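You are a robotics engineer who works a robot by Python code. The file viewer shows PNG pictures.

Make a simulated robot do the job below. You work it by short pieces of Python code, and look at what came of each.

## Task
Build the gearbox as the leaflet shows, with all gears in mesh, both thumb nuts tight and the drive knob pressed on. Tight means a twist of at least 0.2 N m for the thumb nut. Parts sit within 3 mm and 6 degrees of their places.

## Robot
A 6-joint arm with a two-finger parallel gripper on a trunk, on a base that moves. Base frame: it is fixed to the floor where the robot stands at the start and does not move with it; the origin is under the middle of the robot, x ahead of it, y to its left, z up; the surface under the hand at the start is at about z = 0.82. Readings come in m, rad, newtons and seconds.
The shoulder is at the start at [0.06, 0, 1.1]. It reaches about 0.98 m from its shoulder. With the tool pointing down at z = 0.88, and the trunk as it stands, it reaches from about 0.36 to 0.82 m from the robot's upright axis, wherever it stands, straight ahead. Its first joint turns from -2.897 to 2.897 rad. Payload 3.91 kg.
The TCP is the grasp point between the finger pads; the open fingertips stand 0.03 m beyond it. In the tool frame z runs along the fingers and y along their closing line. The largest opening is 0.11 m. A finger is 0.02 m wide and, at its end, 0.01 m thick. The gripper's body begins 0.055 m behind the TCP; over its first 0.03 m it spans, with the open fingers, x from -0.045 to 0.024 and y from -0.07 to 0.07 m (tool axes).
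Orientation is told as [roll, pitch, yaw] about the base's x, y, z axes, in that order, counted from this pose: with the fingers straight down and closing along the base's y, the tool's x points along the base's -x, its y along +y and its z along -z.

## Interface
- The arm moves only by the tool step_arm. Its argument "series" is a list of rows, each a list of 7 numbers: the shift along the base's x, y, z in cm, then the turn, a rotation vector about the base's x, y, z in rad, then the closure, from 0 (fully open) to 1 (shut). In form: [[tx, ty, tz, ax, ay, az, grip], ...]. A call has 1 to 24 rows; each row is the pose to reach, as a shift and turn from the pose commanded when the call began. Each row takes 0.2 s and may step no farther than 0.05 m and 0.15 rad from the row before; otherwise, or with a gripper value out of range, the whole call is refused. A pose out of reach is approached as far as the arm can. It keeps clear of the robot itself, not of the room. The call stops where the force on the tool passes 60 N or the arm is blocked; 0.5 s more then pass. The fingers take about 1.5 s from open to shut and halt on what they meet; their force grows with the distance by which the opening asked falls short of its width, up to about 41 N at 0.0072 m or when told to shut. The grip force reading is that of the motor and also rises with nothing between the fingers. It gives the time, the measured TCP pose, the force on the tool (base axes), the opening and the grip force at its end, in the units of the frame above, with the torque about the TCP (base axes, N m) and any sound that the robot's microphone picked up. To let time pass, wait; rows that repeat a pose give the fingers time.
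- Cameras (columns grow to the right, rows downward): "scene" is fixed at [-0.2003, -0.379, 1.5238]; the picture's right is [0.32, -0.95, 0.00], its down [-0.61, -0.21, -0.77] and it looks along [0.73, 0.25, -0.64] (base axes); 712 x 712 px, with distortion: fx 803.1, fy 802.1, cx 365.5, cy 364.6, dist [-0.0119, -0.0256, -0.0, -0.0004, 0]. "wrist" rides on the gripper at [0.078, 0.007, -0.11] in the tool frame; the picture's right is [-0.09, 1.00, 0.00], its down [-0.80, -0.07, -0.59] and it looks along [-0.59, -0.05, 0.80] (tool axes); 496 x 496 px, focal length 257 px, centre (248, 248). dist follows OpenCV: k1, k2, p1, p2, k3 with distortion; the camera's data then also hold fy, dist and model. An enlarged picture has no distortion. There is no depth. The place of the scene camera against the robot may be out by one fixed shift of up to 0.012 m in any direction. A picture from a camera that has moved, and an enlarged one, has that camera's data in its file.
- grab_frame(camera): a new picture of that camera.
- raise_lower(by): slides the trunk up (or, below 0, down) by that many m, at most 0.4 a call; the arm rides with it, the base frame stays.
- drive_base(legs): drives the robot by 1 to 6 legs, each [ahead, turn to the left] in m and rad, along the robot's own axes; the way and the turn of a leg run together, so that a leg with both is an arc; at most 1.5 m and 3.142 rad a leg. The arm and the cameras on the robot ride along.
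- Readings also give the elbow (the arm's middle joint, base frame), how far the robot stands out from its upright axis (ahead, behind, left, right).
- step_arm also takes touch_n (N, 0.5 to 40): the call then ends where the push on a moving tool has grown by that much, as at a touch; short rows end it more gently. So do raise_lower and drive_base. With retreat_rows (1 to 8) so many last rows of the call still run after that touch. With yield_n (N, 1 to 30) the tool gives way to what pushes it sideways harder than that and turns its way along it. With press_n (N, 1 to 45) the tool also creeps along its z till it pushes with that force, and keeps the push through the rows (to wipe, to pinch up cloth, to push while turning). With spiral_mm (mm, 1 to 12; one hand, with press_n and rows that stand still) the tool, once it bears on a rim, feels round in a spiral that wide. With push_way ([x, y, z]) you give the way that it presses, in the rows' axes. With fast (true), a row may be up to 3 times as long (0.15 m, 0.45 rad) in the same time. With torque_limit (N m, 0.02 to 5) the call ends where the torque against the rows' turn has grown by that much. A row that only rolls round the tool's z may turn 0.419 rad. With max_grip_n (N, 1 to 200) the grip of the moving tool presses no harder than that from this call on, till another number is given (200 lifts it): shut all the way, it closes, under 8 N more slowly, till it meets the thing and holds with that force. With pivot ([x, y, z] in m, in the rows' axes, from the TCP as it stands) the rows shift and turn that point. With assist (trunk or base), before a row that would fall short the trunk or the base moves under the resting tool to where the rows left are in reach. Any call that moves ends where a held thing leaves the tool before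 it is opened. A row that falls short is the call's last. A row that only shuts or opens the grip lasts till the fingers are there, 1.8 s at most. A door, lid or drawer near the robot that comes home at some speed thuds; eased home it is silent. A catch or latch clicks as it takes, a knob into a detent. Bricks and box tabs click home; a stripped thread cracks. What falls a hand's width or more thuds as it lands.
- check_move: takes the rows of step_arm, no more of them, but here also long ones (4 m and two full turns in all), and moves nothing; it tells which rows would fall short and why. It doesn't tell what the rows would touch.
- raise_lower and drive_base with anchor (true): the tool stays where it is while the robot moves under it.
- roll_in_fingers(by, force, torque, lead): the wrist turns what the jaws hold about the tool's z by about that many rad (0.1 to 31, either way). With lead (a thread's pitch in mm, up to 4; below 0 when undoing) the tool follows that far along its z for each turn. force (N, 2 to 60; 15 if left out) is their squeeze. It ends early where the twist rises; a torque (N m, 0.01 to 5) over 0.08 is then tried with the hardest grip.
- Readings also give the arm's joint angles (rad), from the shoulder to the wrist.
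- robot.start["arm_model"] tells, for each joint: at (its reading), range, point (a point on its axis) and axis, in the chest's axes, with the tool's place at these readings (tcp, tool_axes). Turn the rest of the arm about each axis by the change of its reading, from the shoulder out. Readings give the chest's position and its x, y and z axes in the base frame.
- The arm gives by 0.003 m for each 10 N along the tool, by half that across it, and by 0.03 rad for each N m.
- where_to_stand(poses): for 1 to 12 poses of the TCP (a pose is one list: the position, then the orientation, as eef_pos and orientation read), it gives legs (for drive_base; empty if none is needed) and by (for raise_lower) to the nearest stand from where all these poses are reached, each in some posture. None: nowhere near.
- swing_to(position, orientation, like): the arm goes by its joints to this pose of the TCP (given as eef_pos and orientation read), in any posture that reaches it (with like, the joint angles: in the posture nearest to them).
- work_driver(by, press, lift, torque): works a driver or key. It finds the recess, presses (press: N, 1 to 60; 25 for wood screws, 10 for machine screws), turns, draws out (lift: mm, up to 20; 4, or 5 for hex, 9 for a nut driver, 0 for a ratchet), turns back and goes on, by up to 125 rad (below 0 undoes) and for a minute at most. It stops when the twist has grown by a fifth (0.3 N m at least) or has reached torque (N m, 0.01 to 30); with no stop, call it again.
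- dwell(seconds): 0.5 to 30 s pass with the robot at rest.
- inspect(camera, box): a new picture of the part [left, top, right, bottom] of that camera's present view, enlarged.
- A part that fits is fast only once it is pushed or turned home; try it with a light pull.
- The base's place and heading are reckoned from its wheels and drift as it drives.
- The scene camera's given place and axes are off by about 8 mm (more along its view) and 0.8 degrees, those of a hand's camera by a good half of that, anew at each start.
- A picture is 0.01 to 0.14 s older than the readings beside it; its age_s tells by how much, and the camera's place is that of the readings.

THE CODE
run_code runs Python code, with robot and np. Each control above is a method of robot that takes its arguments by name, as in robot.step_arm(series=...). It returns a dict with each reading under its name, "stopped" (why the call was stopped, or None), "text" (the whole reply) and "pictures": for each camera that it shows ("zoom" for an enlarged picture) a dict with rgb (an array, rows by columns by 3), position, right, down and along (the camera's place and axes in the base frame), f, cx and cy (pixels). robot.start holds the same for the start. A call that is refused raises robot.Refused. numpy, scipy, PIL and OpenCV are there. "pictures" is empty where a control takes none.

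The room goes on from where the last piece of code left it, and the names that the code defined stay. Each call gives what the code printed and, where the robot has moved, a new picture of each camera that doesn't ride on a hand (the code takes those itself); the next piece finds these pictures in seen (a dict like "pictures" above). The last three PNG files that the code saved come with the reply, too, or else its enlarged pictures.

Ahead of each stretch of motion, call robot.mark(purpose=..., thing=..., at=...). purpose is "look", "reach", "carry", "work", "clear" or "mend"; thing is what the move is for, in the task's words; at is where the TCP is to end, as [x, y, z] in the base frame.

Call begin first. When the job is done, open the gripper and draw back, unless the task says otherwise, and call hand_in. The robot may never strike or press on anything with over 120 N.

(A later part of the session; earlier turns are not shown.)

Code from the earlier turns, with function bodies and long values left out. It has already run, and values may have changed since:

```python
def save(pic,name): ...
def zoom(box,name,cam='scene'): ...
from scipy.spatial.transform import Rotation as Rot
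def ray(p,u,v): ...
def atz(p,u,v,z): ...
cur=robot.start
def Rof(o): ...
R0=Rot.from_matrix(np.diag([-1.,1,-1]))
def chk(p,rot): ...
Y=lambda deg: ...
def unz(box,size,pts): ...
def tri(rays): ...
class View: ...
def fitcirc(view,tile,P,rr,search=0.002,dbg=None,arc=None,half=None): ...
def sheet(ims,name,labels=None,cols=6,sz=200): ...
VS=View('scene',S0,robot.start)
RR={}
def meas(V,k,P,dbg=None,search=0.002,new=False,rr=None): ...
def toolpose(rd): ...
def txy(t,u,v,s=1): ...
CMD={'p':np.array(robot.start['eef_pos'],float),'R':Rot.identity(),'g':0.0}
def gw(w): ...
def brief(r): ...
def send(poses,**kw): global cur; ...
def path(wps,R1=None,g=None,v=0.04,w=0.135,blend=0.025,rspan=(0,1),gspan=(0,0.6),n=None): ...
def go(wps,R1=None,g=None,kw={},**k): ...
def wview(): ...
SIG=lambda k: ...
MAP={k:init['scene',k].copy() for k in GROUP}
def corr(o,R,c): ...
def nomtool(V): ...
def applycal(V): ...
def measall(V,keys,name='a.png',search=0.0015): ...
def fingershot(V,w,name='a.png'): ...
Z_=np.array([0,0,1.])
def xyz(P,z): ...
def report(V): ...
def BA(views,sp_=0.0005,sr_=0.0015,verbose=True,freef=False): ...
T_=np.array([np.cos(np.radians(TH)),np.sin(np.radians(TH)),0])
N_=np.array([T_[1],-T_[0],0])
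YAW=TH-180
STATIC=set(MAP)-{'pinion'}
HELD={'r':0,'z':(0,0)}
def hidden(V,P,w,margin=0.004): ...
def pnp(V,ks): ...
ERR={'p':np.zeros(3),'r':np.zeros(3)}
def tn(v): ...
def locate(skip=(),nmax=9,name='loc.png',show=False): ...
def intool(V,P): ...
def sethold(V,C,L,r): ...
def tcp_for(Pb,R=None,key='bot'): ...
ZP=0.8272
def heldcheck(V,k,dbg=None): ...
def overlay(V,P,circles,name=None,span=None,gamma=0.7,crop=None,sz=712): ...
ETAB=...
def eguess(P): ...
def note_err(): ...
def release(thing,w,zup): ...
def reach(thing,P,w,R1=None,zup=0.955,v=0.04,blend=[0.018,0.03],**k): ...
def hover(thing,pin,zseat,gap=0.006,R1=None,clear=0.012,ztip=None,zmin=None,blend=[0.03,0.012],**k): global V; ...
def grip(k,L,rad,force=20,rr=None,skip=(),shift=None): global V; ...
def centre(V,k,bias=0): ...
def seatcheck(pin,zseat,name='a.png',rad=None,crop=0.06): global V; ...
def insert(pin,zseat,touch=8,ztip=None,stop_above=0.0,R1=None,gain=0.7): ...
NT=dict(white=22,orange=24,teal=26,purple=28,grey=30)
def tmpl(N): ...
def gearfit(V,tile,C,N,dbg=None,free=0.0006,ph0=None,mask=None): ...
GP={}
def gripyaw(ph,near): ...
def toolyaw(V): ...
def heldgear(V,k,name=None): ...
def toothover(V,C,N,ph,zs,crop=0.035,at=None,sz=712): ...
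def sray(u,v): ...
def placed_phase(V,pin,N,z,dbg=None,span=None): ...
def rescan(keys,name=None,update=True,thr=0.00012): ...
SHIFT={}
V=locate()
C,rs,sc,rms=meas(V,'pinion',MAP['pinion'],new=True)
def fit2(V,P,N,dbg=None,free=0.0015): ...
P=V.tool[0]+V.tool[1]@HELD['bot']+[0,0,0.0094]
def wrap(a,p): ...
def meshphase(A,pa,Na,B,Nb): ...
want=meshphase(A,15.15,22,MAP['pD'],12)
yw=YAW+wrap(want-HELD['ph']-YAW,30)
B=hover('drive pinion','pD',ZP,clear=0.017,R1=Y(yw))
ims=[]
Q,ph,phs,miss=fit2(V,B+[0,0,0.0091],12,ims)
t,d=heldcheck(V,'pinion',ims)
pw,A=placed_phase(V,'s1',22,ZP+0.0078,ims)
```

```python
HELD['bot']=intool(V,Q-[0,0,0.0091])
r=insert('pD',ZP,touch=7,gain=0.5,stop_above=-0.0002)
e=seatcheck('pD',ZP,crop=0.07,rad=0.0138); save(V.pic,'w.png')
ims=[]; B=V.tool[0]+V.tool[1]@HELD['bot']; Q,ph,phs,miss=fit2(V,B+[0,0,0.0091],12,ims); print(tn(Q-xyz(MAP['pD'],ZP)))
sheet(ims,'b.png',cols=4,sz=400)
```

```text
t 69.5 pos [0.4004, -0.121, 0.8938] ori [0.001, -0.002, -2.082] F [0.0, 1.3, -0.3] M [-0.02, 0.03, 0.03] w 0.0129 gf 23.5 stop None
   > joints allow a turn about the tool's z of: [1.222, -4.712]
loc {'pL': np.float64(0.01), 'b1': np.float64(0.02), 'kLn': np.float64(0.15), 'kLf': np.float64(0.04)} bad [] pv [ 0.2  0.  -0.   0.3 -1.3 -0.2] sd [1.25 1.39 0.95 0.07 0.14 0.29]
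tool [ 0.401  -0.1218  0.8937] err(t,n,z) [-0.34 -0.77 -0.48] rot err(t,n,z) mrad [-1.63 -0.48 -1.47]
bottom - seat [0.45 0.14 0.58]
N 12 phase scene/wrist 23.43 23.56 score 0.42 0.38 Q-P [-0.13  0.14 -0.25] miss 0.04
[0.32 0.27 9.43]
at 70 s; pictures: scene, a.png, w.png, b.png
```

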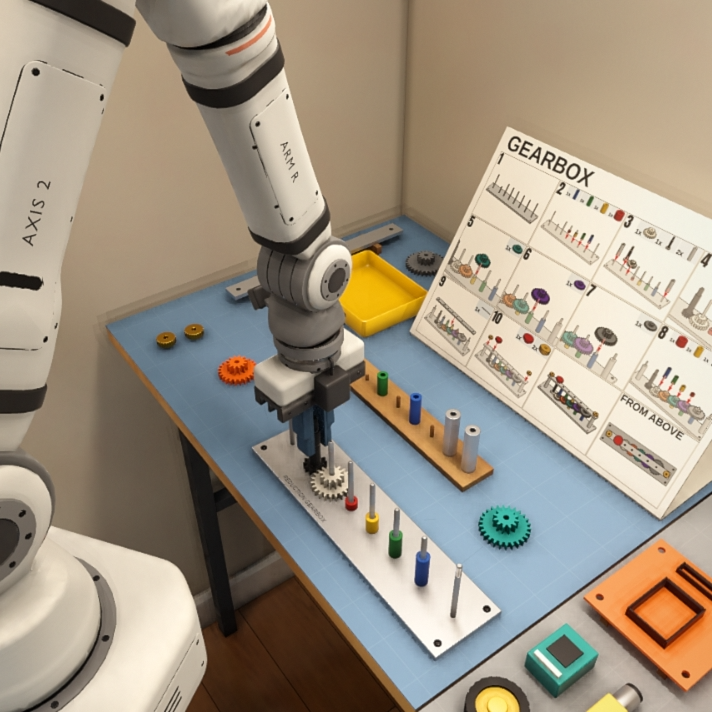

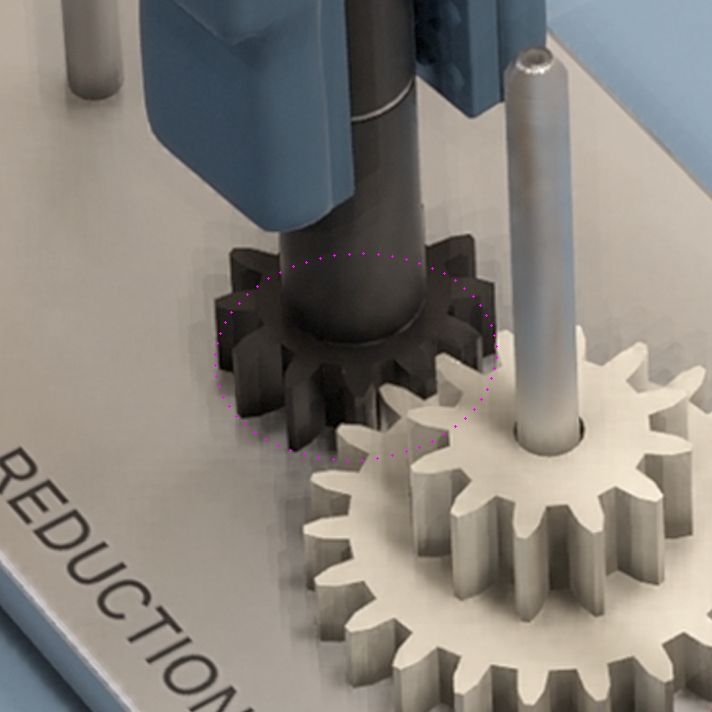

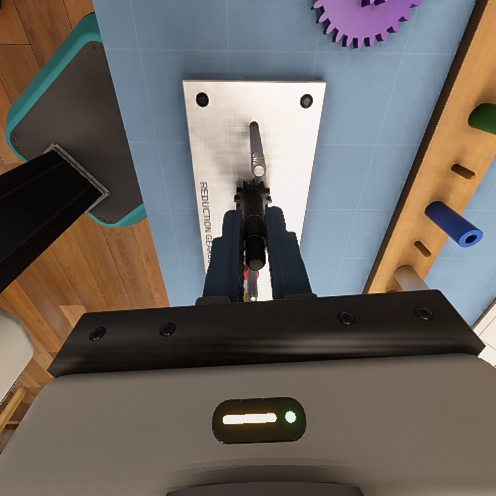

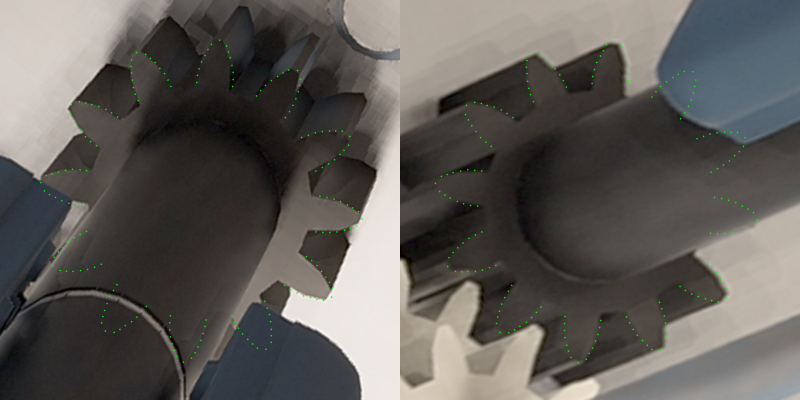

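```python
release('drive pinion',0.024,0.957)
STATIC.discard('pD')
r=reach('silver tube',xyz(MAP['t1'],0.895),0.029,Y(YAW),zup=0.957,blend=[0.018,0.028])
V=locate(skip=('t1',)); note_err(); save(V.pic,'w.png')
print('t1 in tool',intool(V,MAP['t1'])*1000)
ims=[]; placed_phase(VS,'s1',12,ZP+0.0198,ims); placed_phase(VS,'pD',12,ZP+0.009,ims); sheet(ims,'a.png',cols=2,sz=400)
```

```text
t 70.3 pos [0.4006, -0.121, 0.8934] ori [0.001, -0.002, -2.082] F [-0.1, -0.2, 0.1] M [0.0, 0.02, 0.01] w 0.0238 gf 0.1 stop None
   > mean force: [-0.17, 0.1, -0.14]
   > joints allow a turn about the tool's z of: [1.222, -4.712]
t 72.5 pos [0.4728, -0.2626, 0.894] ori [0.002, 0.002, -2.181] F [-0.1, 0.2, 0.7] M [0.0, -0.03, 0.02] w 0.0288 gf 0.1 stop None
   > joints allow a turn about the tool's z of: [1.396, -4.538]
loc {'b1': np.float64(0.02), 't2': np.float64(0.01)} bad [] pv [ 0.1 -0.   0.1  1.1  1.4 -0.4] sd [1.49 1.49 1.19 0.11 0.12 0.23]
tool [ 0.4729 -0.2634  0.8935] err(t,n,z) [-1.26  0.86 -2.43] rot err(t,n,z) mrad [-3.11  0.89  4.36]
t1 in tool [ 2.1034 -1.823   3.7975]
s1 12 phase 9.68 off [0.23 0.25 0.  ] [0.68 0.2 ]
pD 12 phase 23.56 off [0.29 0.24 0.  ] [0.46 0.13]
at 73 s; pictures: scene, w.png, a.png
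```

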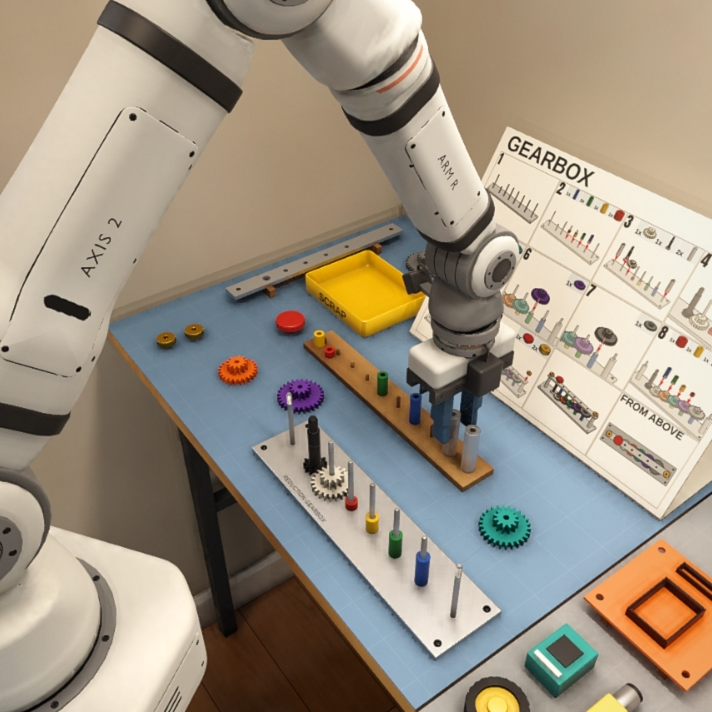

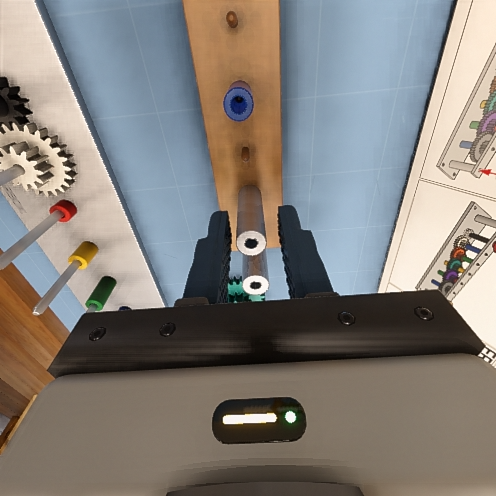

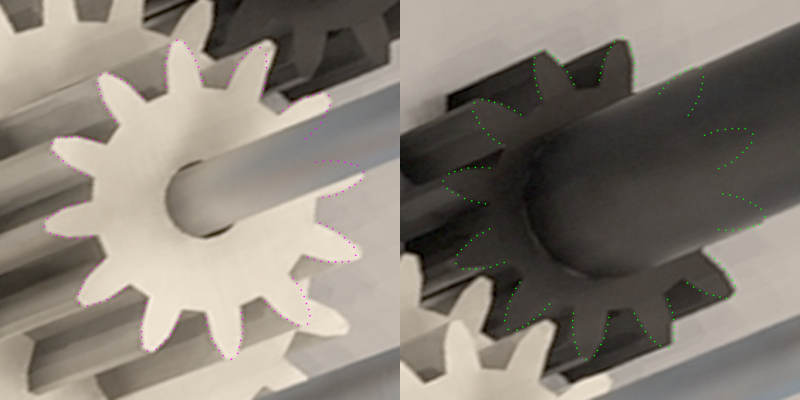

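```python
t,d=grip('t1',0.0604,0.0085,force=22,shift=0.75*centre(V,'t1'))
save(t,'b.png')
if 0.015<cur['width']<0.018 and abs(HELD['top'][1])<0.0005:
    B=hover('silver tube','pL',ZP,clear=0.014)
    t,d=heldcheck(V,'t1')
    i1=overlay(V,B,[(B,0.0085),(V.tool[0]+V.tool[1]@HELD['top'],0.0085)],span=0.06)
    i2=overlay(VS,B,[(B,0.0085),(MAP['pL'],0.002)],crop=0.04)
    sheet([i1,i2],'a.png',cols=2,sz=600)
```

```text
t 73.9 pos [0.4718, -0.2598, 0.8941] ori [0.004, 0.002, -2.181] F [-0.6, -0.2, 0.7] M [0.03, 0.04, -0.01] w 0.0166 gf 18.8 stop None
   > joints allow a turn about the tool's z of: [1.396, -4.538]
loc {'b1': np.float64(0.03), 't2': np.float64(0.03)} bad [] pv [ 0.   0.1  0.4  0.  -0.1  0.1] sd [1.49 1.49 1.2  0.11 0.13 0.23]
tool [ 0.4726 -0.2602  0.8942] err(t,n,z) [-0.4   0.13 -1.76] rot err(t,n,z) mrad [-5.44 -0.79  5.33]
part moved [-0.77 -0.16  0.  ] r 3.46 1.15 0.02
held top in tool [-1.0977  0.0827  4.471 ]
t 76.3 pos [0.4302, -0.0802, 0.9773] ori [0.002, 0.0, -2.181] F [1.0, 0.2, -0.2] M [-0.01, 0.03, -0.02] w 0.0166 gf 19.4 stop None
   > joints allow a turn about the tool's z of: [1.047, -4.887]
loc {'purple': np.float64(0.01), 's1': np.float64(0.0), 'g1': np.float64(0.04), 'b1': np.float64(0.01), 'kLf': np.float64(0.03), 'kLn': np.float64(0.03)} bad [] pv [ 0.  -0.6 -0.3  0.3  0.5  0.6] sd [1.26 1.26 0.69 0.19 0.17 0.14]
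tool [ 0.4308 -0.08    0.9774] err(t,n,z) [ 1.64 -0.33 -0.86] rot err(t,n,z) mrad [-3.48 -1.24  5.49]
bottom - tip [2.18 0.49 6.32]
held moved [-0.01 -0.    0.  ] r 3.47 0.95 0.032
at 76 s; pictures: scene, b.png, a.png
```

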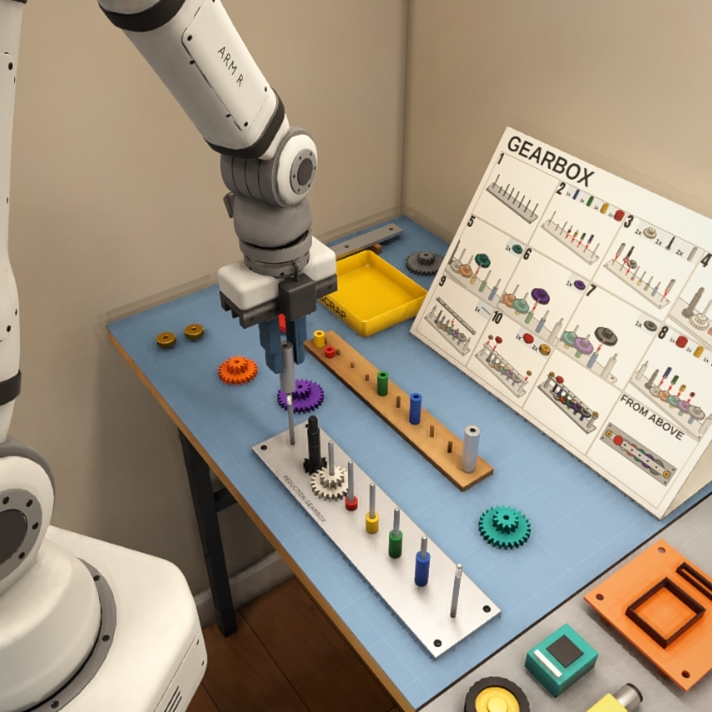

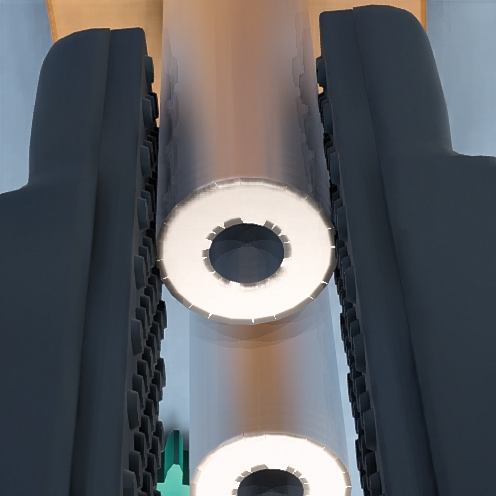

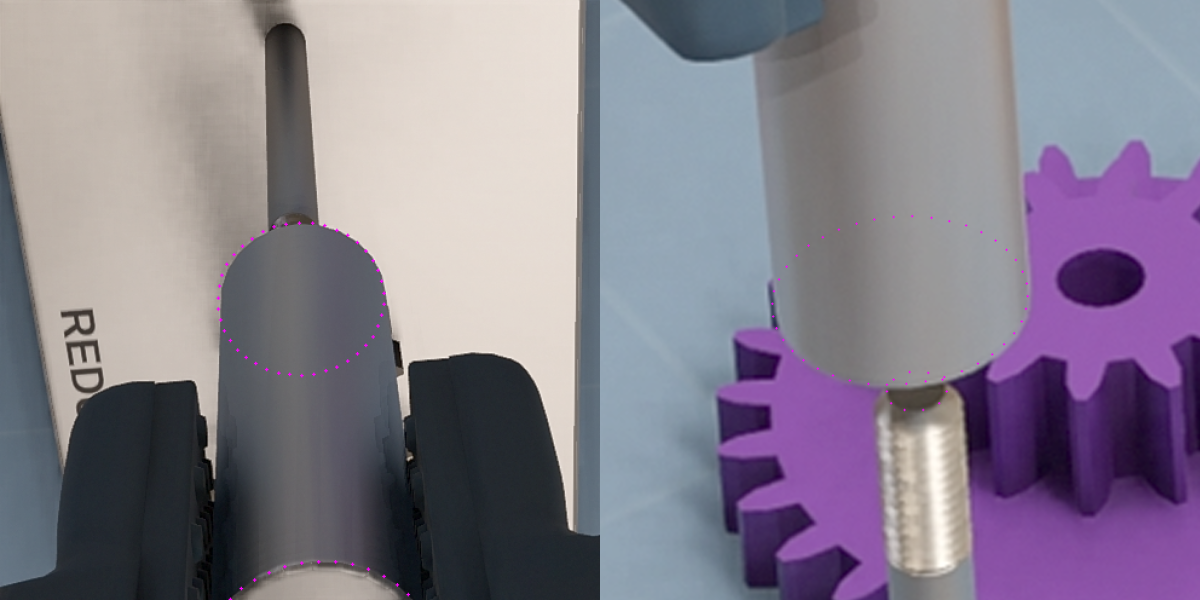

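```python
def emean(): return np.mean([e for a,e in ETAB],0)
def closer(pin,gap=0.002,gain=0.75,ztip=None,R1=None):
    global V
    ztip=ztip or MAP[pin][2]; e=gain*ERR['p']+(1-gain)*emean(); R1=R1 or CMD['R']
    p=tcp_for(xyz(MAP[pin],ztip+gap),R1)-e
    send([(xyz(p,(p[2]+CMD['p'][2])/2),R1,CMD['g']),(p,R1,CMD['g'])],touch_n=5)
    V=locate(); B=V.tool[0]+V.tool[1]@HELD['bot']; print('bottom - tip',tn(B-xyz(MAP[pin],ztip))); return B
def insert(pin,zseat,touch=8,ztip=None,stop_above=0.0,R1=None,gain=0.75,gain2=0.45):
    ztip=ztip or MAP[pin][2]; R1=R1 or CMD['R']; em=emean()
    z0=(CMD['p']+ERR['p']+(CMD['R']*R0).as_matrix()@HELD['bot'])[2]
    def f(z):
        g=np.interp(z,[ztip-0.025,ztip-0.002],[gain2,gain]); return tcp_for(xyz(MAP[pin],z),R1)-(g*ERR['p']+(1-g)*em)
    zend=zseat+stop_above
    zs=[a for a in [ztip+0.003,ztip+0.001,ztip-0.002] if zend+0.001<a<z0-0.0007]; z=zs[-1]
    while z-0.005>zend+0.003: z-=0.005; zs.append(z)
    zs+= [(z+zend)/2 if z-zend<0.004 else zend+0.002,zend]
    return send([(f(z),R1,CMD['g']) for z in zs],touch_n=touch)
B=closer('pL')
if np.linalg.norm((B-MAP['pL'])[:2])<0.0012:
    r=insert('pL',ZP,stop_above=-0.0003)
    e=seatcheck('pL',ZP)
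```

```text
t 77.2 pos [0.4292, -0.0822, 0.9748] ori [0.004, 0.002, -2.181] F [0.2, -0.2, -0.7] M [0.05, 0.0, 0.01] w 0.0166 gf 19.5 stop None
   > joints allow a turn about the tool's z of: [1.047, -4.887]
loc {'s1': np.float64(0.01), 'purple': np.float64(0.02), 'g1': np.float64(0.03), 'b1': np.float64(0.02), 'kLf': np.float64(0.02), 'kLn': np.float64(0.01)} bad [] pv [ 0.2 -0.6 -0.6  0.3  1.   0.8] sd [1.27 1.27 0.69 0.19 0.17 0.13]
tool [ 0.4288 -0.0821  0.9736] err(t,n,z) [ 0.55 -0.25 -0.39] rot err(t,n,z) mrad [-4.68 -0.14  5.16]
bottom - tip [-0.65  0.22  2.53]
t 81.2 pos [0.429, -0.0817, 0.8923] ori [0.002, 0.002, -2.181] F [0.2, -1.0, 0.1] M [0.0, -0.01, 0.02] w 0.0166 gf 18.9 stop None
   > joints allow a turn about the tool's z of: [1.047, -4.887]
loc {'pL': np.float64(0.01), 'purple': np.float64(0.01), 'kLf': np.float64(0.06), 'kLn': np.float64(0.09)} bad [] pv [-0.2 -0.3 -0.4  1.1  0.4 -0.7] sd [1.37 1.31 1.17 0.08 0.11 0.18]
tool [ 0.4292 -0.0815  0.8924] err(t,n,z) [ 0.45 -0.25 -0.17] rot err(t,n,z) mrad [-3.5  -0.79  5.18]
bottom - seat [0.07 0.11 0.33]
at 81 s; pictures: scene, a.png
```

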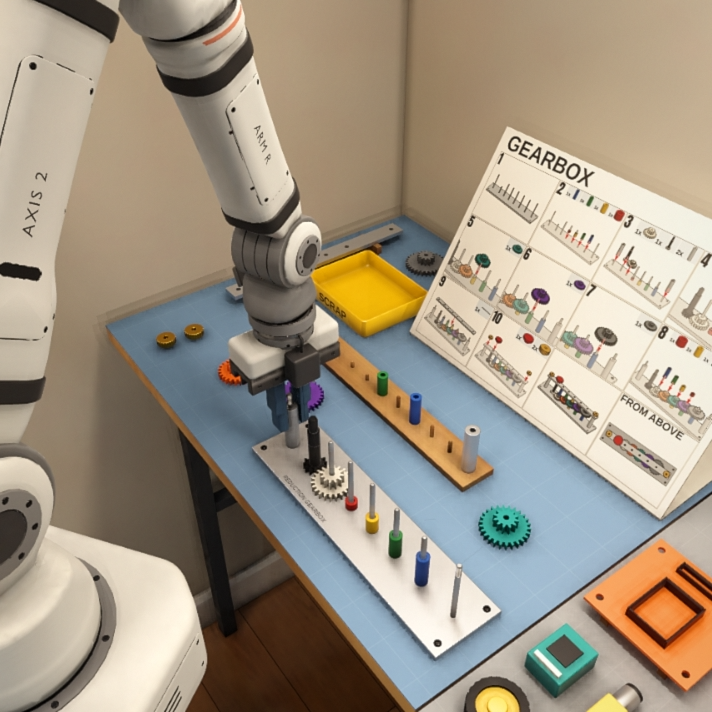

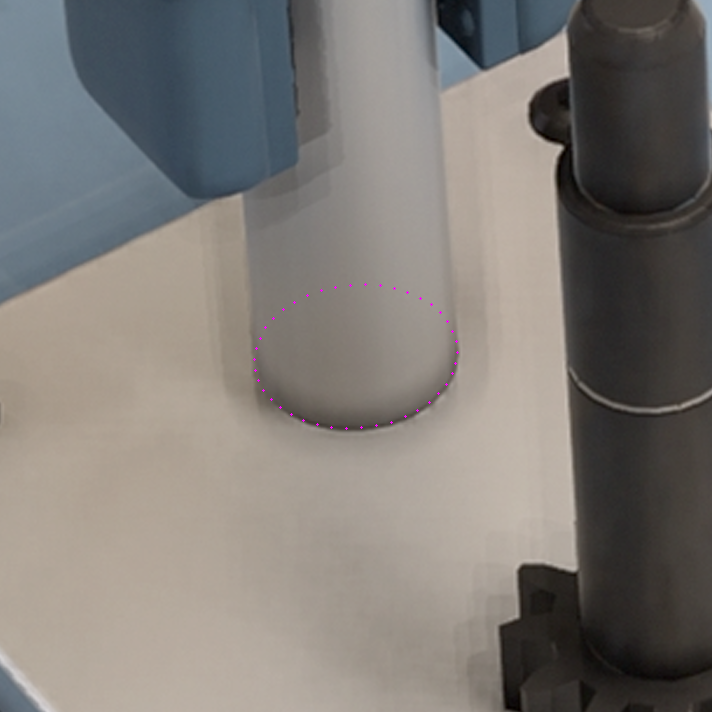

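```python
def path(wps,R1=None,g=None,v=0.04,w=0.135,blend=0.025,rspan=(0,1),gspan=(0,0.6),n=None,tail=0.42):
    P=[CMD['p']]+[np.array(a,float) for a in wps]; R1=R1 or CMD['R']; g=CMD['g'] if g is None else g
    pts=[P[0]]
    for i in range(1,len(P)-1):
        a,b,c=P[i-1:i+2]; la,lc=np.linalg.norm(b-a),np.linalg.norm(c-b)
        bl=blend[i-1] if isinstance(blend,(list,tuple)) else blend
        A=b+(a-b)/la*min(bl,la*(0.5 if i>1 else 1)); C=b+(c-b)/lc*min(bl,lc*(0.5 if i<len(P)-2 else 1))
        for s in np.linspace(0,1,12): pts.append((1-s)**2*A+2*s*(1-s)*b+s*s*C)
    pts.append(P[-1]); pts=np.array(pts)
    L=np.r_[0,np.cumsum(np.linalg.norm(np.diff(pts,axis=0),axis=1)+1e-9)]
    rv=(R1*CMD['R'].inv()).as_rotvec(); ang=np.linalg.norm(rv)
    uu=np.linspace(0,1,401)
    def ease(u,a=0.22,b=tail,pw=1.5):
        vel=np.minimum(np.clip(uu/a,0,1),np.clip((1-uu)/b,0,1)**pw); s=np.r_[0,np.cumsum((vel[1:]+vel[:-1])/2)]
        return np.interp(np.clip(u,0,1),uu,s/s[-1])
    for N in range(n or 2,70):
        u=np.arange(N+1)/N; s=ease(u)*L[-1]
        Q=np.stack([np.interp(s,L,pts[:,j]) for j in range(3)],1)
        f=ease((u-rspan[0])/(rspan[1]-rspan[0]),0.15,0.2,1)
        if np.diff(s).max()<=v and np.diff(f).max()*ang<=w: break
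    fg=np.clip((u-gspan[0])/(gspan[1]-gspan[0]+1e-9),0,1)
    return [(Q[i],Rot.from_rotvec(rv*f[i])*CMD['R'],CMD['g']+(g-CMD['g'])*fg[i]) for i in range(1,N+1)]
def eguess(P): return emean()
print(tn(emean()))
rescan(['g1','b1','t2'])
release('silver tube',0.028,0.957)
r=reach('silver tube',xyz(MAP['t2'],0.895),0.029,Y(YAW),zup=0.957,blend=[0.018,0.028])
V=locate(skip=('t2',)); note_err(); save(V.pic,'w.png')
print('t2 in tool',intool(V,MAP['t2'])*1000)
```

```text
[ 0.16 -0.59 -1.14]
g1 [-0.34  0.16] 0.92 0.02  | b1 [-0.36  0.12] 0.79 0.017  | t2 [-0.36  0.1 ] 0.97 0.046  | 
t 82.0 pos [0.429, -0.0816, 0.892] ori [0.002, 0.002, -2.181] F [-0.3, 0.7, -0.8] M [-0.05, -0.02, -0.05] w 0.0284 gf 0.1 stop None
   > mean force: [-0.36, -0.09, 0.1]
   > joints allow a turn about the tool's z of: [1.047, -4.887]
t 85.0 pos [0.4534, -0.2863, 0.8944] ori [0.004, 0.002, -2.181] F [0.0, 0.1, 1.0] M [0.0, 0.0, 0.01] w 0.0284 gf 0.0 stop None
   > joints allow a turn about the tool's z of: [1.396, -4.538]
loc {'b1': np.float64(0.01), 'teal': np.float64(0.01)} bad [] pv [-0.  -0.3  0.5  1.7 -0.6 -0.4] sd [1.48 1.49 0.84 0.12 0.12 0.2 ]
tool [ 0.4548 -0.287   0.8944] err(t,n,z) [ 0.36 -0.2  -1.72] rot err(t,n,z) mrad [-4.23 -1.01  5.89]
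t2 in tool [-0.1979 -0.4093  4.7117]
at 85 s; pictures: scene, w.png
```

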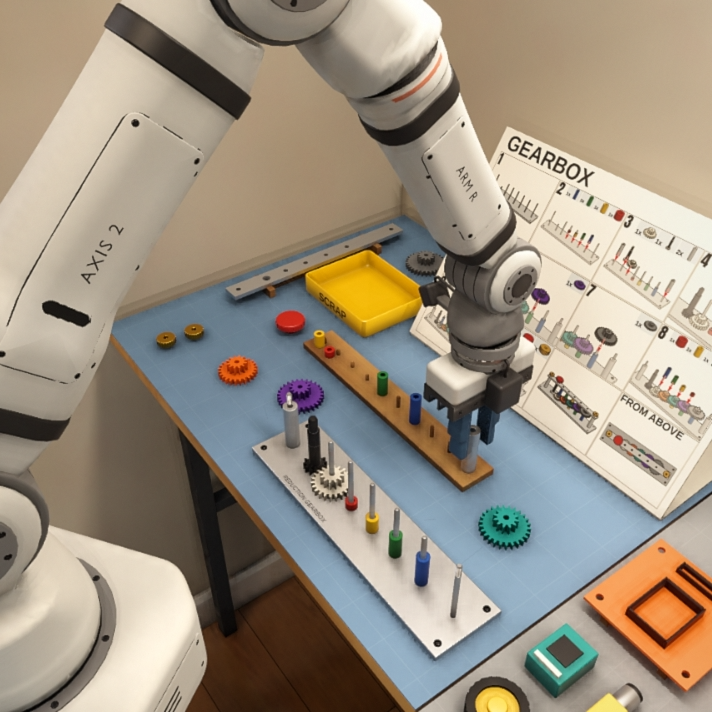

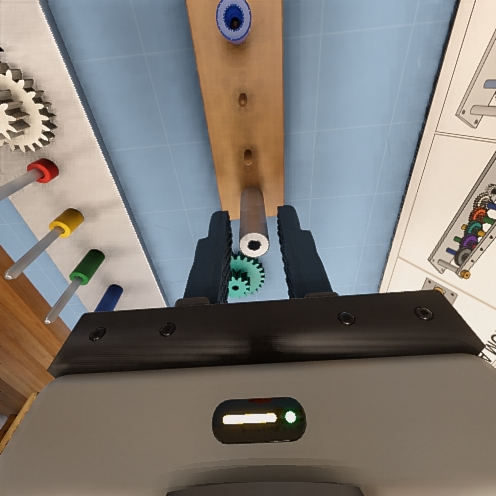

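```python
t,d=grip('t2',0.0604,0.0085,force=22)
if 0.015<cur['width']<0.018 and abs(HELD['top'][1])<0.0005:
    trim=Rot.from_rotvec(-0.003*T_+0.004*Z_); CMD['R']=trim*CMD['R']; ERR['r']=ERR['r']-trim.as_rotvec()
    B=hover('silver tube','pR',ZP,gap=0.005,clear=0.015,R1=Y(YAW))
    t,d=heldcheck(V,'t2')
    i1=overlay(V,B,[(B,0.0085),(V.tool[0]+V.tool[1]@HELD['top'],0.0085)],span=0.06)
    i2=overlay(VS,B,[(B,0.0085),(MAP['pR'],0.002)],crop=0.04)
    sheet([i1,i2],'a.png',cols=2,sz=600)
```

```text
t 86.1 pos [0.4536, -0.2862, 0.8948] ori [0.002, 0.0, -2.181] F [-0.5, -0.3, 1.3] M [0.0, -0.02, -0.01] w 0.0159 gf 19.4 stop None
   > mean force: [0.13, -0.27, 0.44]
   > joints allow a turn about the tool's z of: [1.396, -4.538]
loc {'b1': np.float64(0.03)} bad [] pv [-0.1 -0.1 -0.4  1.6 -0.6 -0. ] sd [1.5  1.5  1.51 0.2  0.18 0.8 ]
tool [ 0.4548 -0.2869  0.8953] err(t,n,z) [ 0.43 -0.19 -0.86] rot err(t,n,z) mrad [-3.47 -1.46  5.22]
part moved [-0.17  0.5   0.  ] r 3.47 1.09 0.021
held top in tool [-0.4365  0.0785  5.569 ]
t 88.7 pos [0.2646, -0.3163, 0.9788] ori [-0.007, 0.002, -2.19] F [-0.4, -0.6, 0.0] M [0.02, 0.01, 0.0] w 0.0158 gf 18.8 stop None
   > joints allow a turn about the tool's z of: [1.745, -4.189]
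loc {'s4': np.float64(0.02), 's5': np.float64(0.06), 'teal': np.float64(0.04), 'kRf': np.float64(0.08), 'kRn': np.float64(0.09)} bad [] pv [ 0.8  0.5  1.   0.7 -0.8 -1.5] sd [1.32 1.2  0.82 0.14 0.12 0.29]
tool [ 0.2645 -0.3165  0.978 ] err(t,n,z) [-0.12  0.29 -0.4 ] rot err(t,n,z) mrad [ 5.35  2.71 -3.53]
bottom - tip [-0.01  0.47  5.78]
held moved [-0.   -0.03  0.  ] r 3.47 0.92 0.032
at 89 s; pictures: scene, a.png
```

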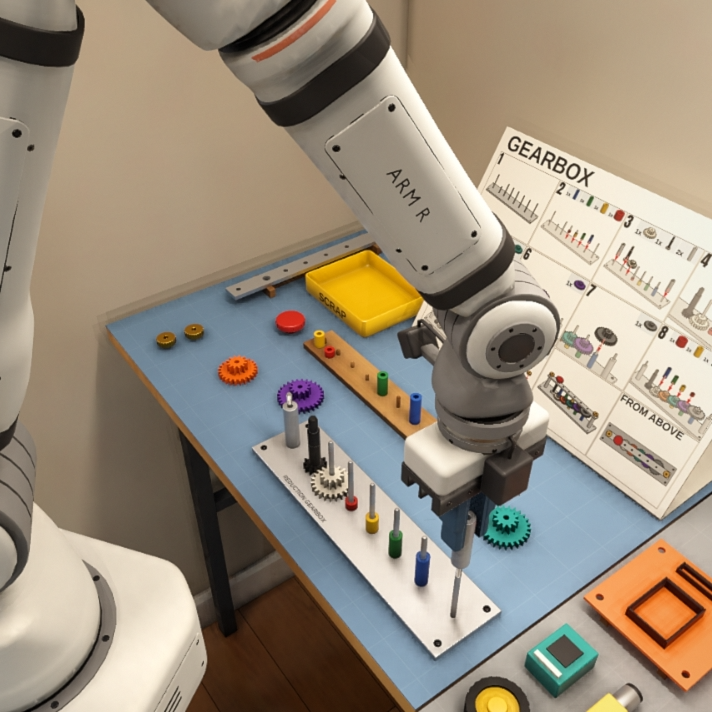

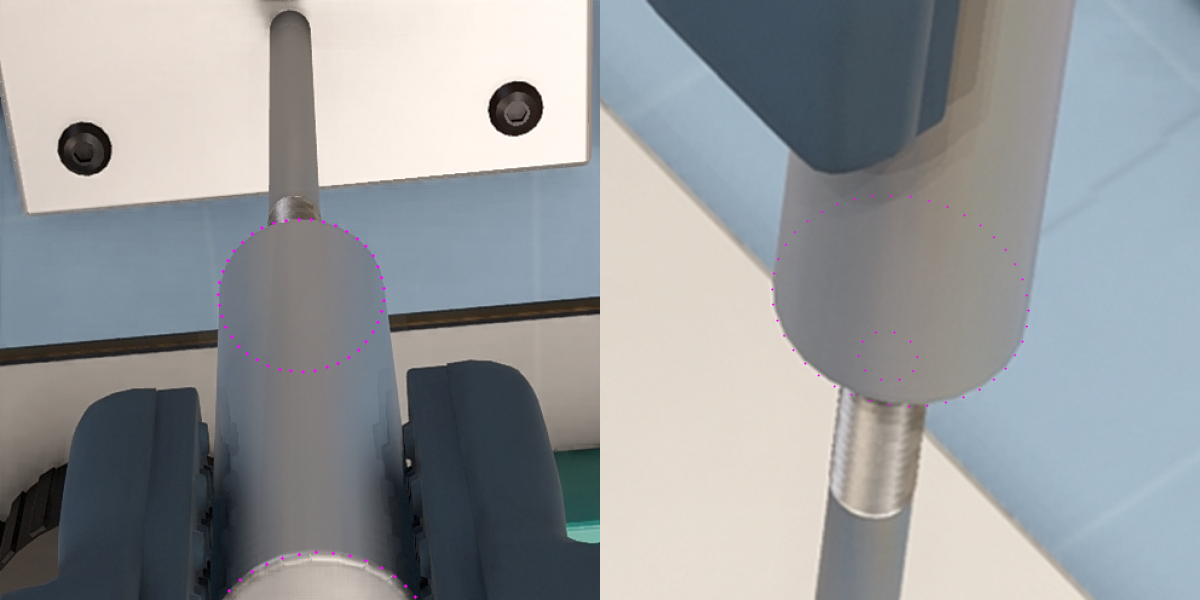

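```python
CMD['R']=trim.inv()*CMD['R']
ERR['r']=ERR['r']+0.5*trim.as_rotvec()
r=insert('pR',ZP,stop_above=-0.0002,R1=Y(YAW))
e=seatcheck('pR',ZP)
```

```text
t 92.9 pos [0.2641, -0.3155, 0.8937] ori [-0.002, -0.002, -2.184] F [-0.8, -0.8, -0.7] M [0.01, -0.03, 0.03] w 0.0158 gf 18.7 stop None
   > joints allow a turn about the tool's z of: [1.745, -4.189]
loc {'s4': np.float64(0.05), 's5': np.float64(0.11), 'pR': np.float64(0.04), 'teal': np.float64(0.01), 'kRf': np.float64(0.05), 'kRn': np.float64(0.06)} bad [] pv [-0.6 -0.1  0.   1.3  0.  -0.2] sd [1.25 0.9  0.73 0.05 0.06 0.12]
tool [ 0.2644 -0.316   0.8934] err(t,n,z) [ 0.4   0.01 -0.4 ] rot err(t,n,z) mrad [-0.   -1.33  1.2 ]
bottom - seat [0.1  0.42 0.2 ]
at 93 s; pictures: scene, a.png
```

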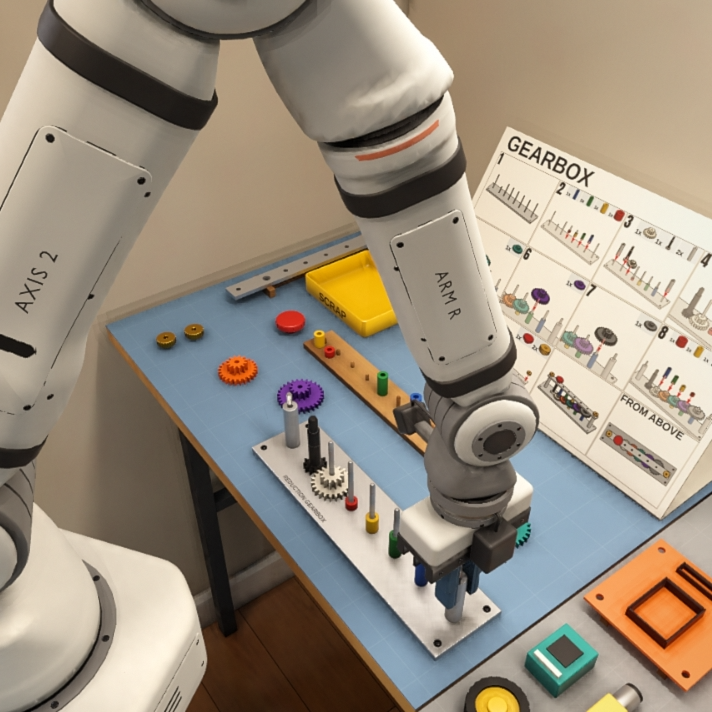

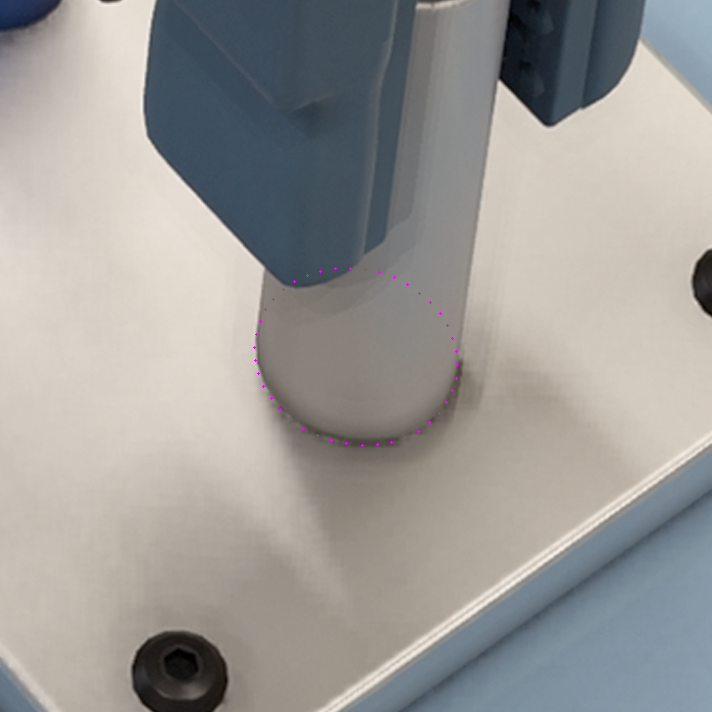

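```python
yw=gripyaw(GP['orange'][0],YAW); print(yw)
release('silver tube',0.028,0.957)
r=reach('orange gear',xyz(MAP['orange'],0.8602),0.040,Y(yw),zup=0.957,gspan=(0.2,0.6),blend=[0.018,0.045],v=0.045)
V=locate(skip=('orange',)); note_err(); save(V.pic,'w.png')
print('orange in tool',intool(V,MAP['orange'])*1000)
ims=[]; t=V.shot(MAP['orange'],span=0.06); a=gearfit(V,t,MAP['orange'],12,ims); print(a[0],tn(a[1]-MAP['orange']),a[2:])
placed_phase(VS,'s1',12,ZP+0.0198,ims); sheet(ims,'a.png',cols=2,sz=400)
```

```text
-124.89155210340239
t 93.7 pos [0.2642, -0.3156, 0.8935] ori [-0.002, -0.002, -2.184] F [0.8, -0.2, 1.0] M [0.04, 0.02, -0.02] w 0.0281 gf 0.1 stop None
   > mean force: [-0.3, 0.1, 0.02]
   > joints allow a turn about the tool's z of: [1.745, -4.189]
t 98.1 pos [0.5326, 0.0371, 0.8602] ori [0.004, 0.0, -2.177] F [-0.2, 0.5, 0.7] M [-0.04, 0.0, -0.01] w 0.0401 gf 0.1 stop None
   > joints allow a turn about the tool's z of: [0.698, -5.236]
loc {'y1': np.float64(0.02), 'r1': np.float64(0.04)} bad [] pv [ 0.3  0.1  0.2  0.3  0.6 -0.8] sd [1.48 1.49 1.46 0.2  0.68 0.55]
tool [0.5324 0.0375 0.8603] err(t,n,z) [-0.95 -0.05 -1.06] rot err(t,n,z) mrad [-4.5  -0.    4.84]
orange in tool [ 1.1054 -0.5464 21.2107]
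10.198878431590991 [-0.24  0.22  0.  ] (np.float64(0.5772661741663889), np.float64(0.1588924159063262))
s1 12 phase 9.68 off [0.23 0.22 0.  ] [0.68 0.2 ]
at 98 s; pictures: scene, w.png, a.png
```

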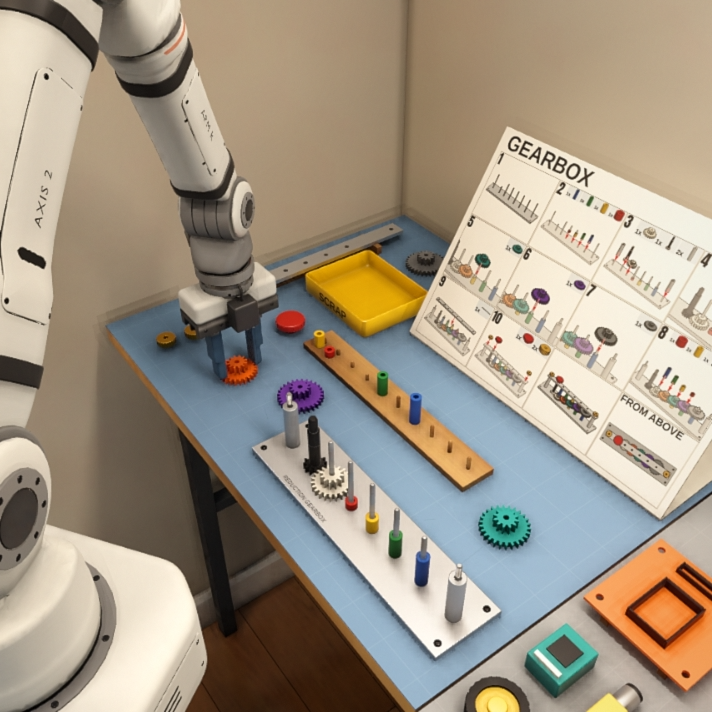

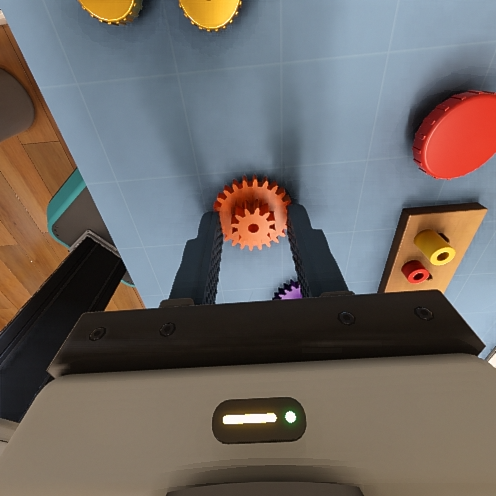

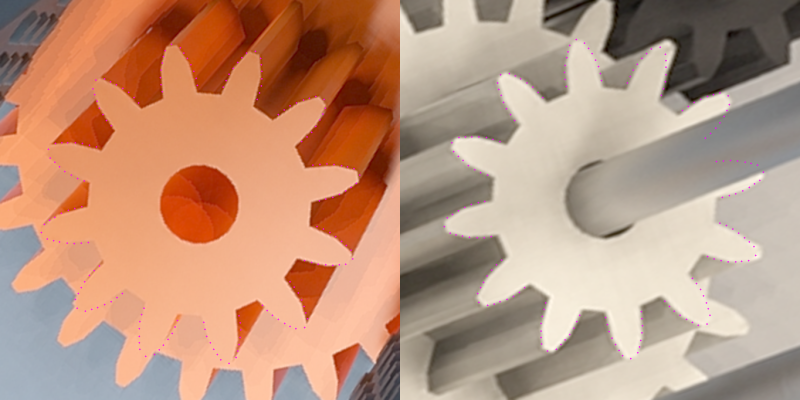

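```python
def gear_hover(k,pin,prevpin,prevph,zseat,A=None,near=None,clear=0.017,Rextra=None,**kw):
    A=MAP[prevpin] if A is None else A; N=NT[k]; near=YAW if near is None else near
    want=meshphase(A,prevph,12,MAP[pin],N); yw=near+wrap(want-HELD['ph'][1]-near,360/N); print('want',want,'yaw',yw)
    return hover(k+' gear',pin,zseat,gap=0.005,clear=clear,R1=Y(yw),**kw)
def gear_refine(k,name='a.png'):
    ims=[]; T=V.tool[0]+V.tool[1]@HELD['top']
    Q,pw,pws,miss=fit2(V,T-[0,0,0.012],NT[k],ims,free=0.0012)
    Q2,pp,pps,miss2=fit2(V,T,12,ims,free=0.0012)
    sheet(ims,name,cols=4,sz=400); return Q,Q2,pw,pp
t,d=grip('orange',0.0197,0.027)
heldgear(V,'orange')
if 0.024<cur['width']<0.029 and abs(HELD['top'][1])<0.0005:
    A=MAP['s1']+0.00025*T_+0.0002*N_
    B=gear_hover('orange','s2','s1',9.65,ZP+0.01,A,clear=0.018)
    t,d=heldcheck(V,'orange'); Q,Q2,pw,pp=gear_refine('orange'); save(V.pic,'w.png')
```

```text
t 99.0 pos [0.5329, 0.0371, 0.8605] ori [0.004, -0.002, -2.178] F [-0.4, 0.1, -0.5] M [0.02, -0.02, -0.01] w 0.0261 gf 17.3 stop None
   > mean force: [-0.18, -0.05, 0.23]
   > joints allow a turn about the tool's z of: [0.698, -5.236]
loc {'y1': np.float64(0.02), 'r1': np.float64(0.04)} bad [] pv [ 0.4  0.1  0.2  0.2  0.6 -0.9] sd [1.49 1.49 1.46 0.2  0.7  0.57]
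tool [0.5328 0.0377 0.8605] err(t,n,z) [-0.61  0.19 -0.86] rot err(t,n,z) mrad [-4.23 -0.22  4.8 ]
part moved [-0.51  0.8   0.  ] r 3.35 1.19 0.012
held top in tool [ 0.2569  0.0161 21.4114]
held pinion 10.11 [ 0.02 -0.12  0.  ] [0.58 0.15] wheel 2.66 [-0.07 -0.02 -0.  ] [0.47 0.14] tool yaw -124.62
want 9.44527412584361 yaw -117.8330762368511
t 102.2 pos [0.3601, -0.1791, 0.942] ori [-0.004, 0.002, -2.056] F [-0.7, 0.0, 0.9] M [0.02, 0.01, 0.0] w 0.026 gf 17.1 stop None
   > joints allow a turn about the tool's z of: [1.396, -4.538]
loc {'s1': np.float64(0.01), 's4': np.float64(0.03), 'b1': np.float64(0.02), 'teal': np.float64(0.02)} bad [] pv [-0.5 -0.5  0.3  0.9  0.6  0.2] sd [0.71 0.88 0.48 0.09 0.08 0.14]
tool [ 0.3604 -0.1797  0.9427] err(t,n,z) [-0.45  0.01 -1.77] rot err(t,n,z) mrad [1.52 3.71 2.59]
bottom - tip [-0.38  0.26  4.36]
held moved [0.01 0.01 0.  ] r 3.35 1.32 0.014
N 24 phase scene/wrist 9.36 9.71 score 0.43 0.46 Q-P [ 0.51 -0.12  0.99] miss 0.03
N 12 phase scene/wrist 16.98 17.52 score 0.45 0.6 Q-P [ 0.53 -0.01  0.66] miss 0.1
at 102 s; pictures: scene, a.png, w.png
```

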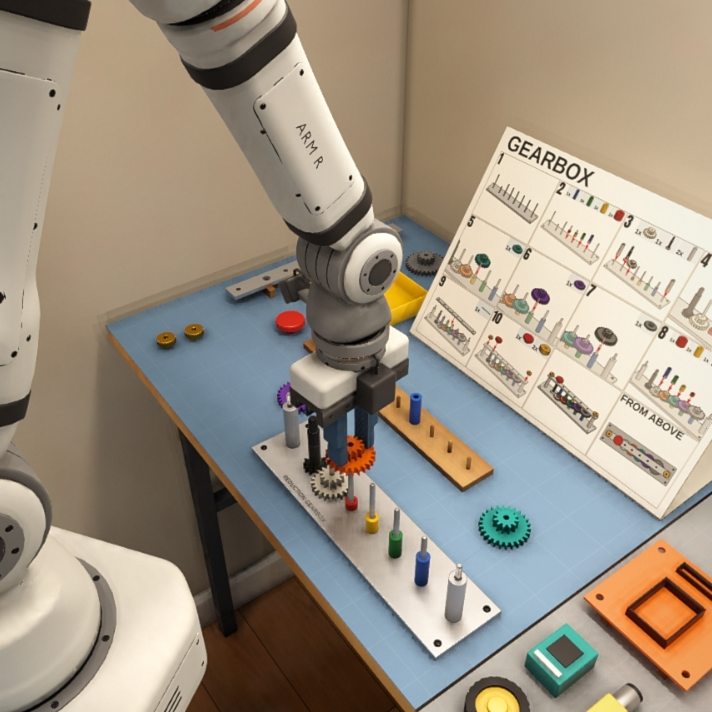

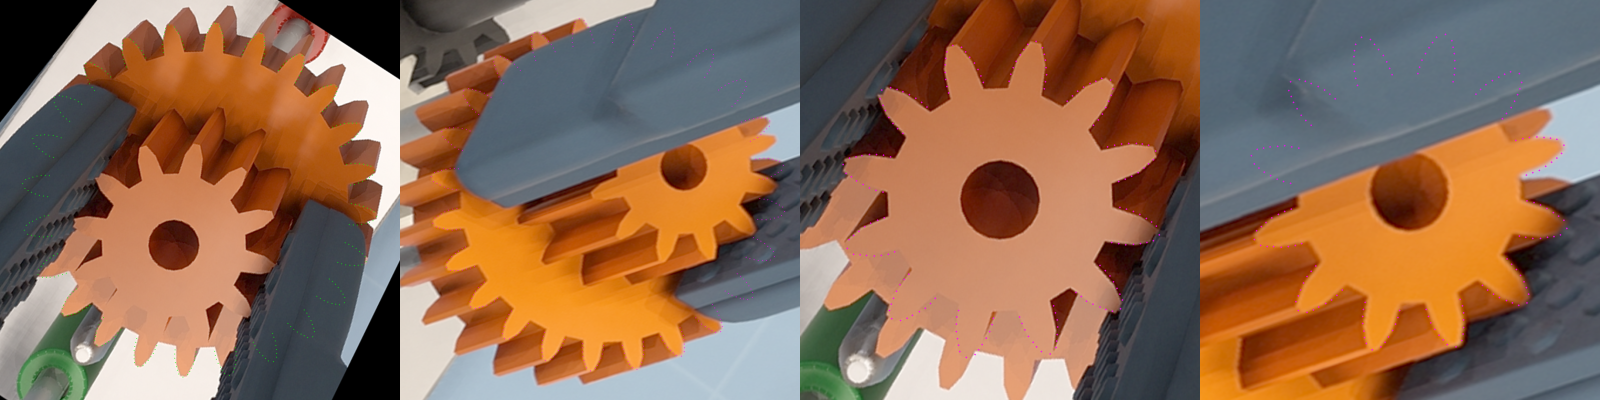

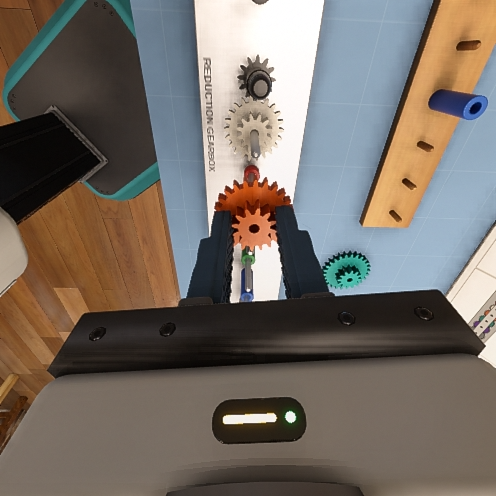

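```python
def gear_set(Q,Q2):
    c=(Q+Q2+[0,0,0.012])/2
    HELD['top']=intool(V,c); HELD['bot']=intool(V,np.array([Q[0],Q[1],c[2]-0.0197])); print('held',HELD['top']*1000,HELD['bot']*1000)
gear_set(Q,Q2)
r=insert('s2',ZP+0.01,touch=6,stop_above=-0.0002)
e=seatcheck('s2',ZP+0.01,name=None); Q,Q2,pw,pp=gear_refine('orange','b.png'); print('top above seat',tn(Q2-xyz(MAP['s2'],ZP+0.01)))
P=xyz((MAP['s1']+MAP['s2'])/2,ZP+0.018); i1=overlay(VS,P,[],crop=0.09); i2=overlay(V,P,[],crop=0.055); sheet([i1,i2],'a.png',cols=2,sz=650)
```

```text
held [ 0.7831  0.0183 20.5904] [ 0.7017 -0.0195 40.2903]
t 105.8 pos [0.3608, -0.1789, 0.8781] ori [-0.004, 0.002, -2.056] F [-0.4, 0.9, 0.5] M [0.0, 0.03, -0.01] w 0.026 gf 16.3 stop None
   > joints allow a turn about the tool's z of: [1.396, -4.538]
loc {'s2': np.float64(0.01)} bad [] pv [-0.   0.1 -0.   1.   0.  -0.4] sd [1.5  1.5  1.5  0.3  0.5  0.63]
tool [ 0.3602 -0.1801  0.878 ] err(t,n,z) [-0.51  0.05 -0.76] rot err(t,n,z) mrad [3.13 1.53 3.52]
bottom - seat [-0.43  0.23  0.47]
N 24 phase scene/wrist 9.31 9.81 score 0.31 0.35 Q-P [ 0.25 -0.01  0.69] miss 0.25
N 12 phase scene/wrist 15.81 17.34 score 0.39 0.55 Q-P [0.31 0.11 0.6 ] miss 0.29
top above seat [-0.06  0.43 20.77]
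at 106 s; pictures: scene, b.png, a.png
```

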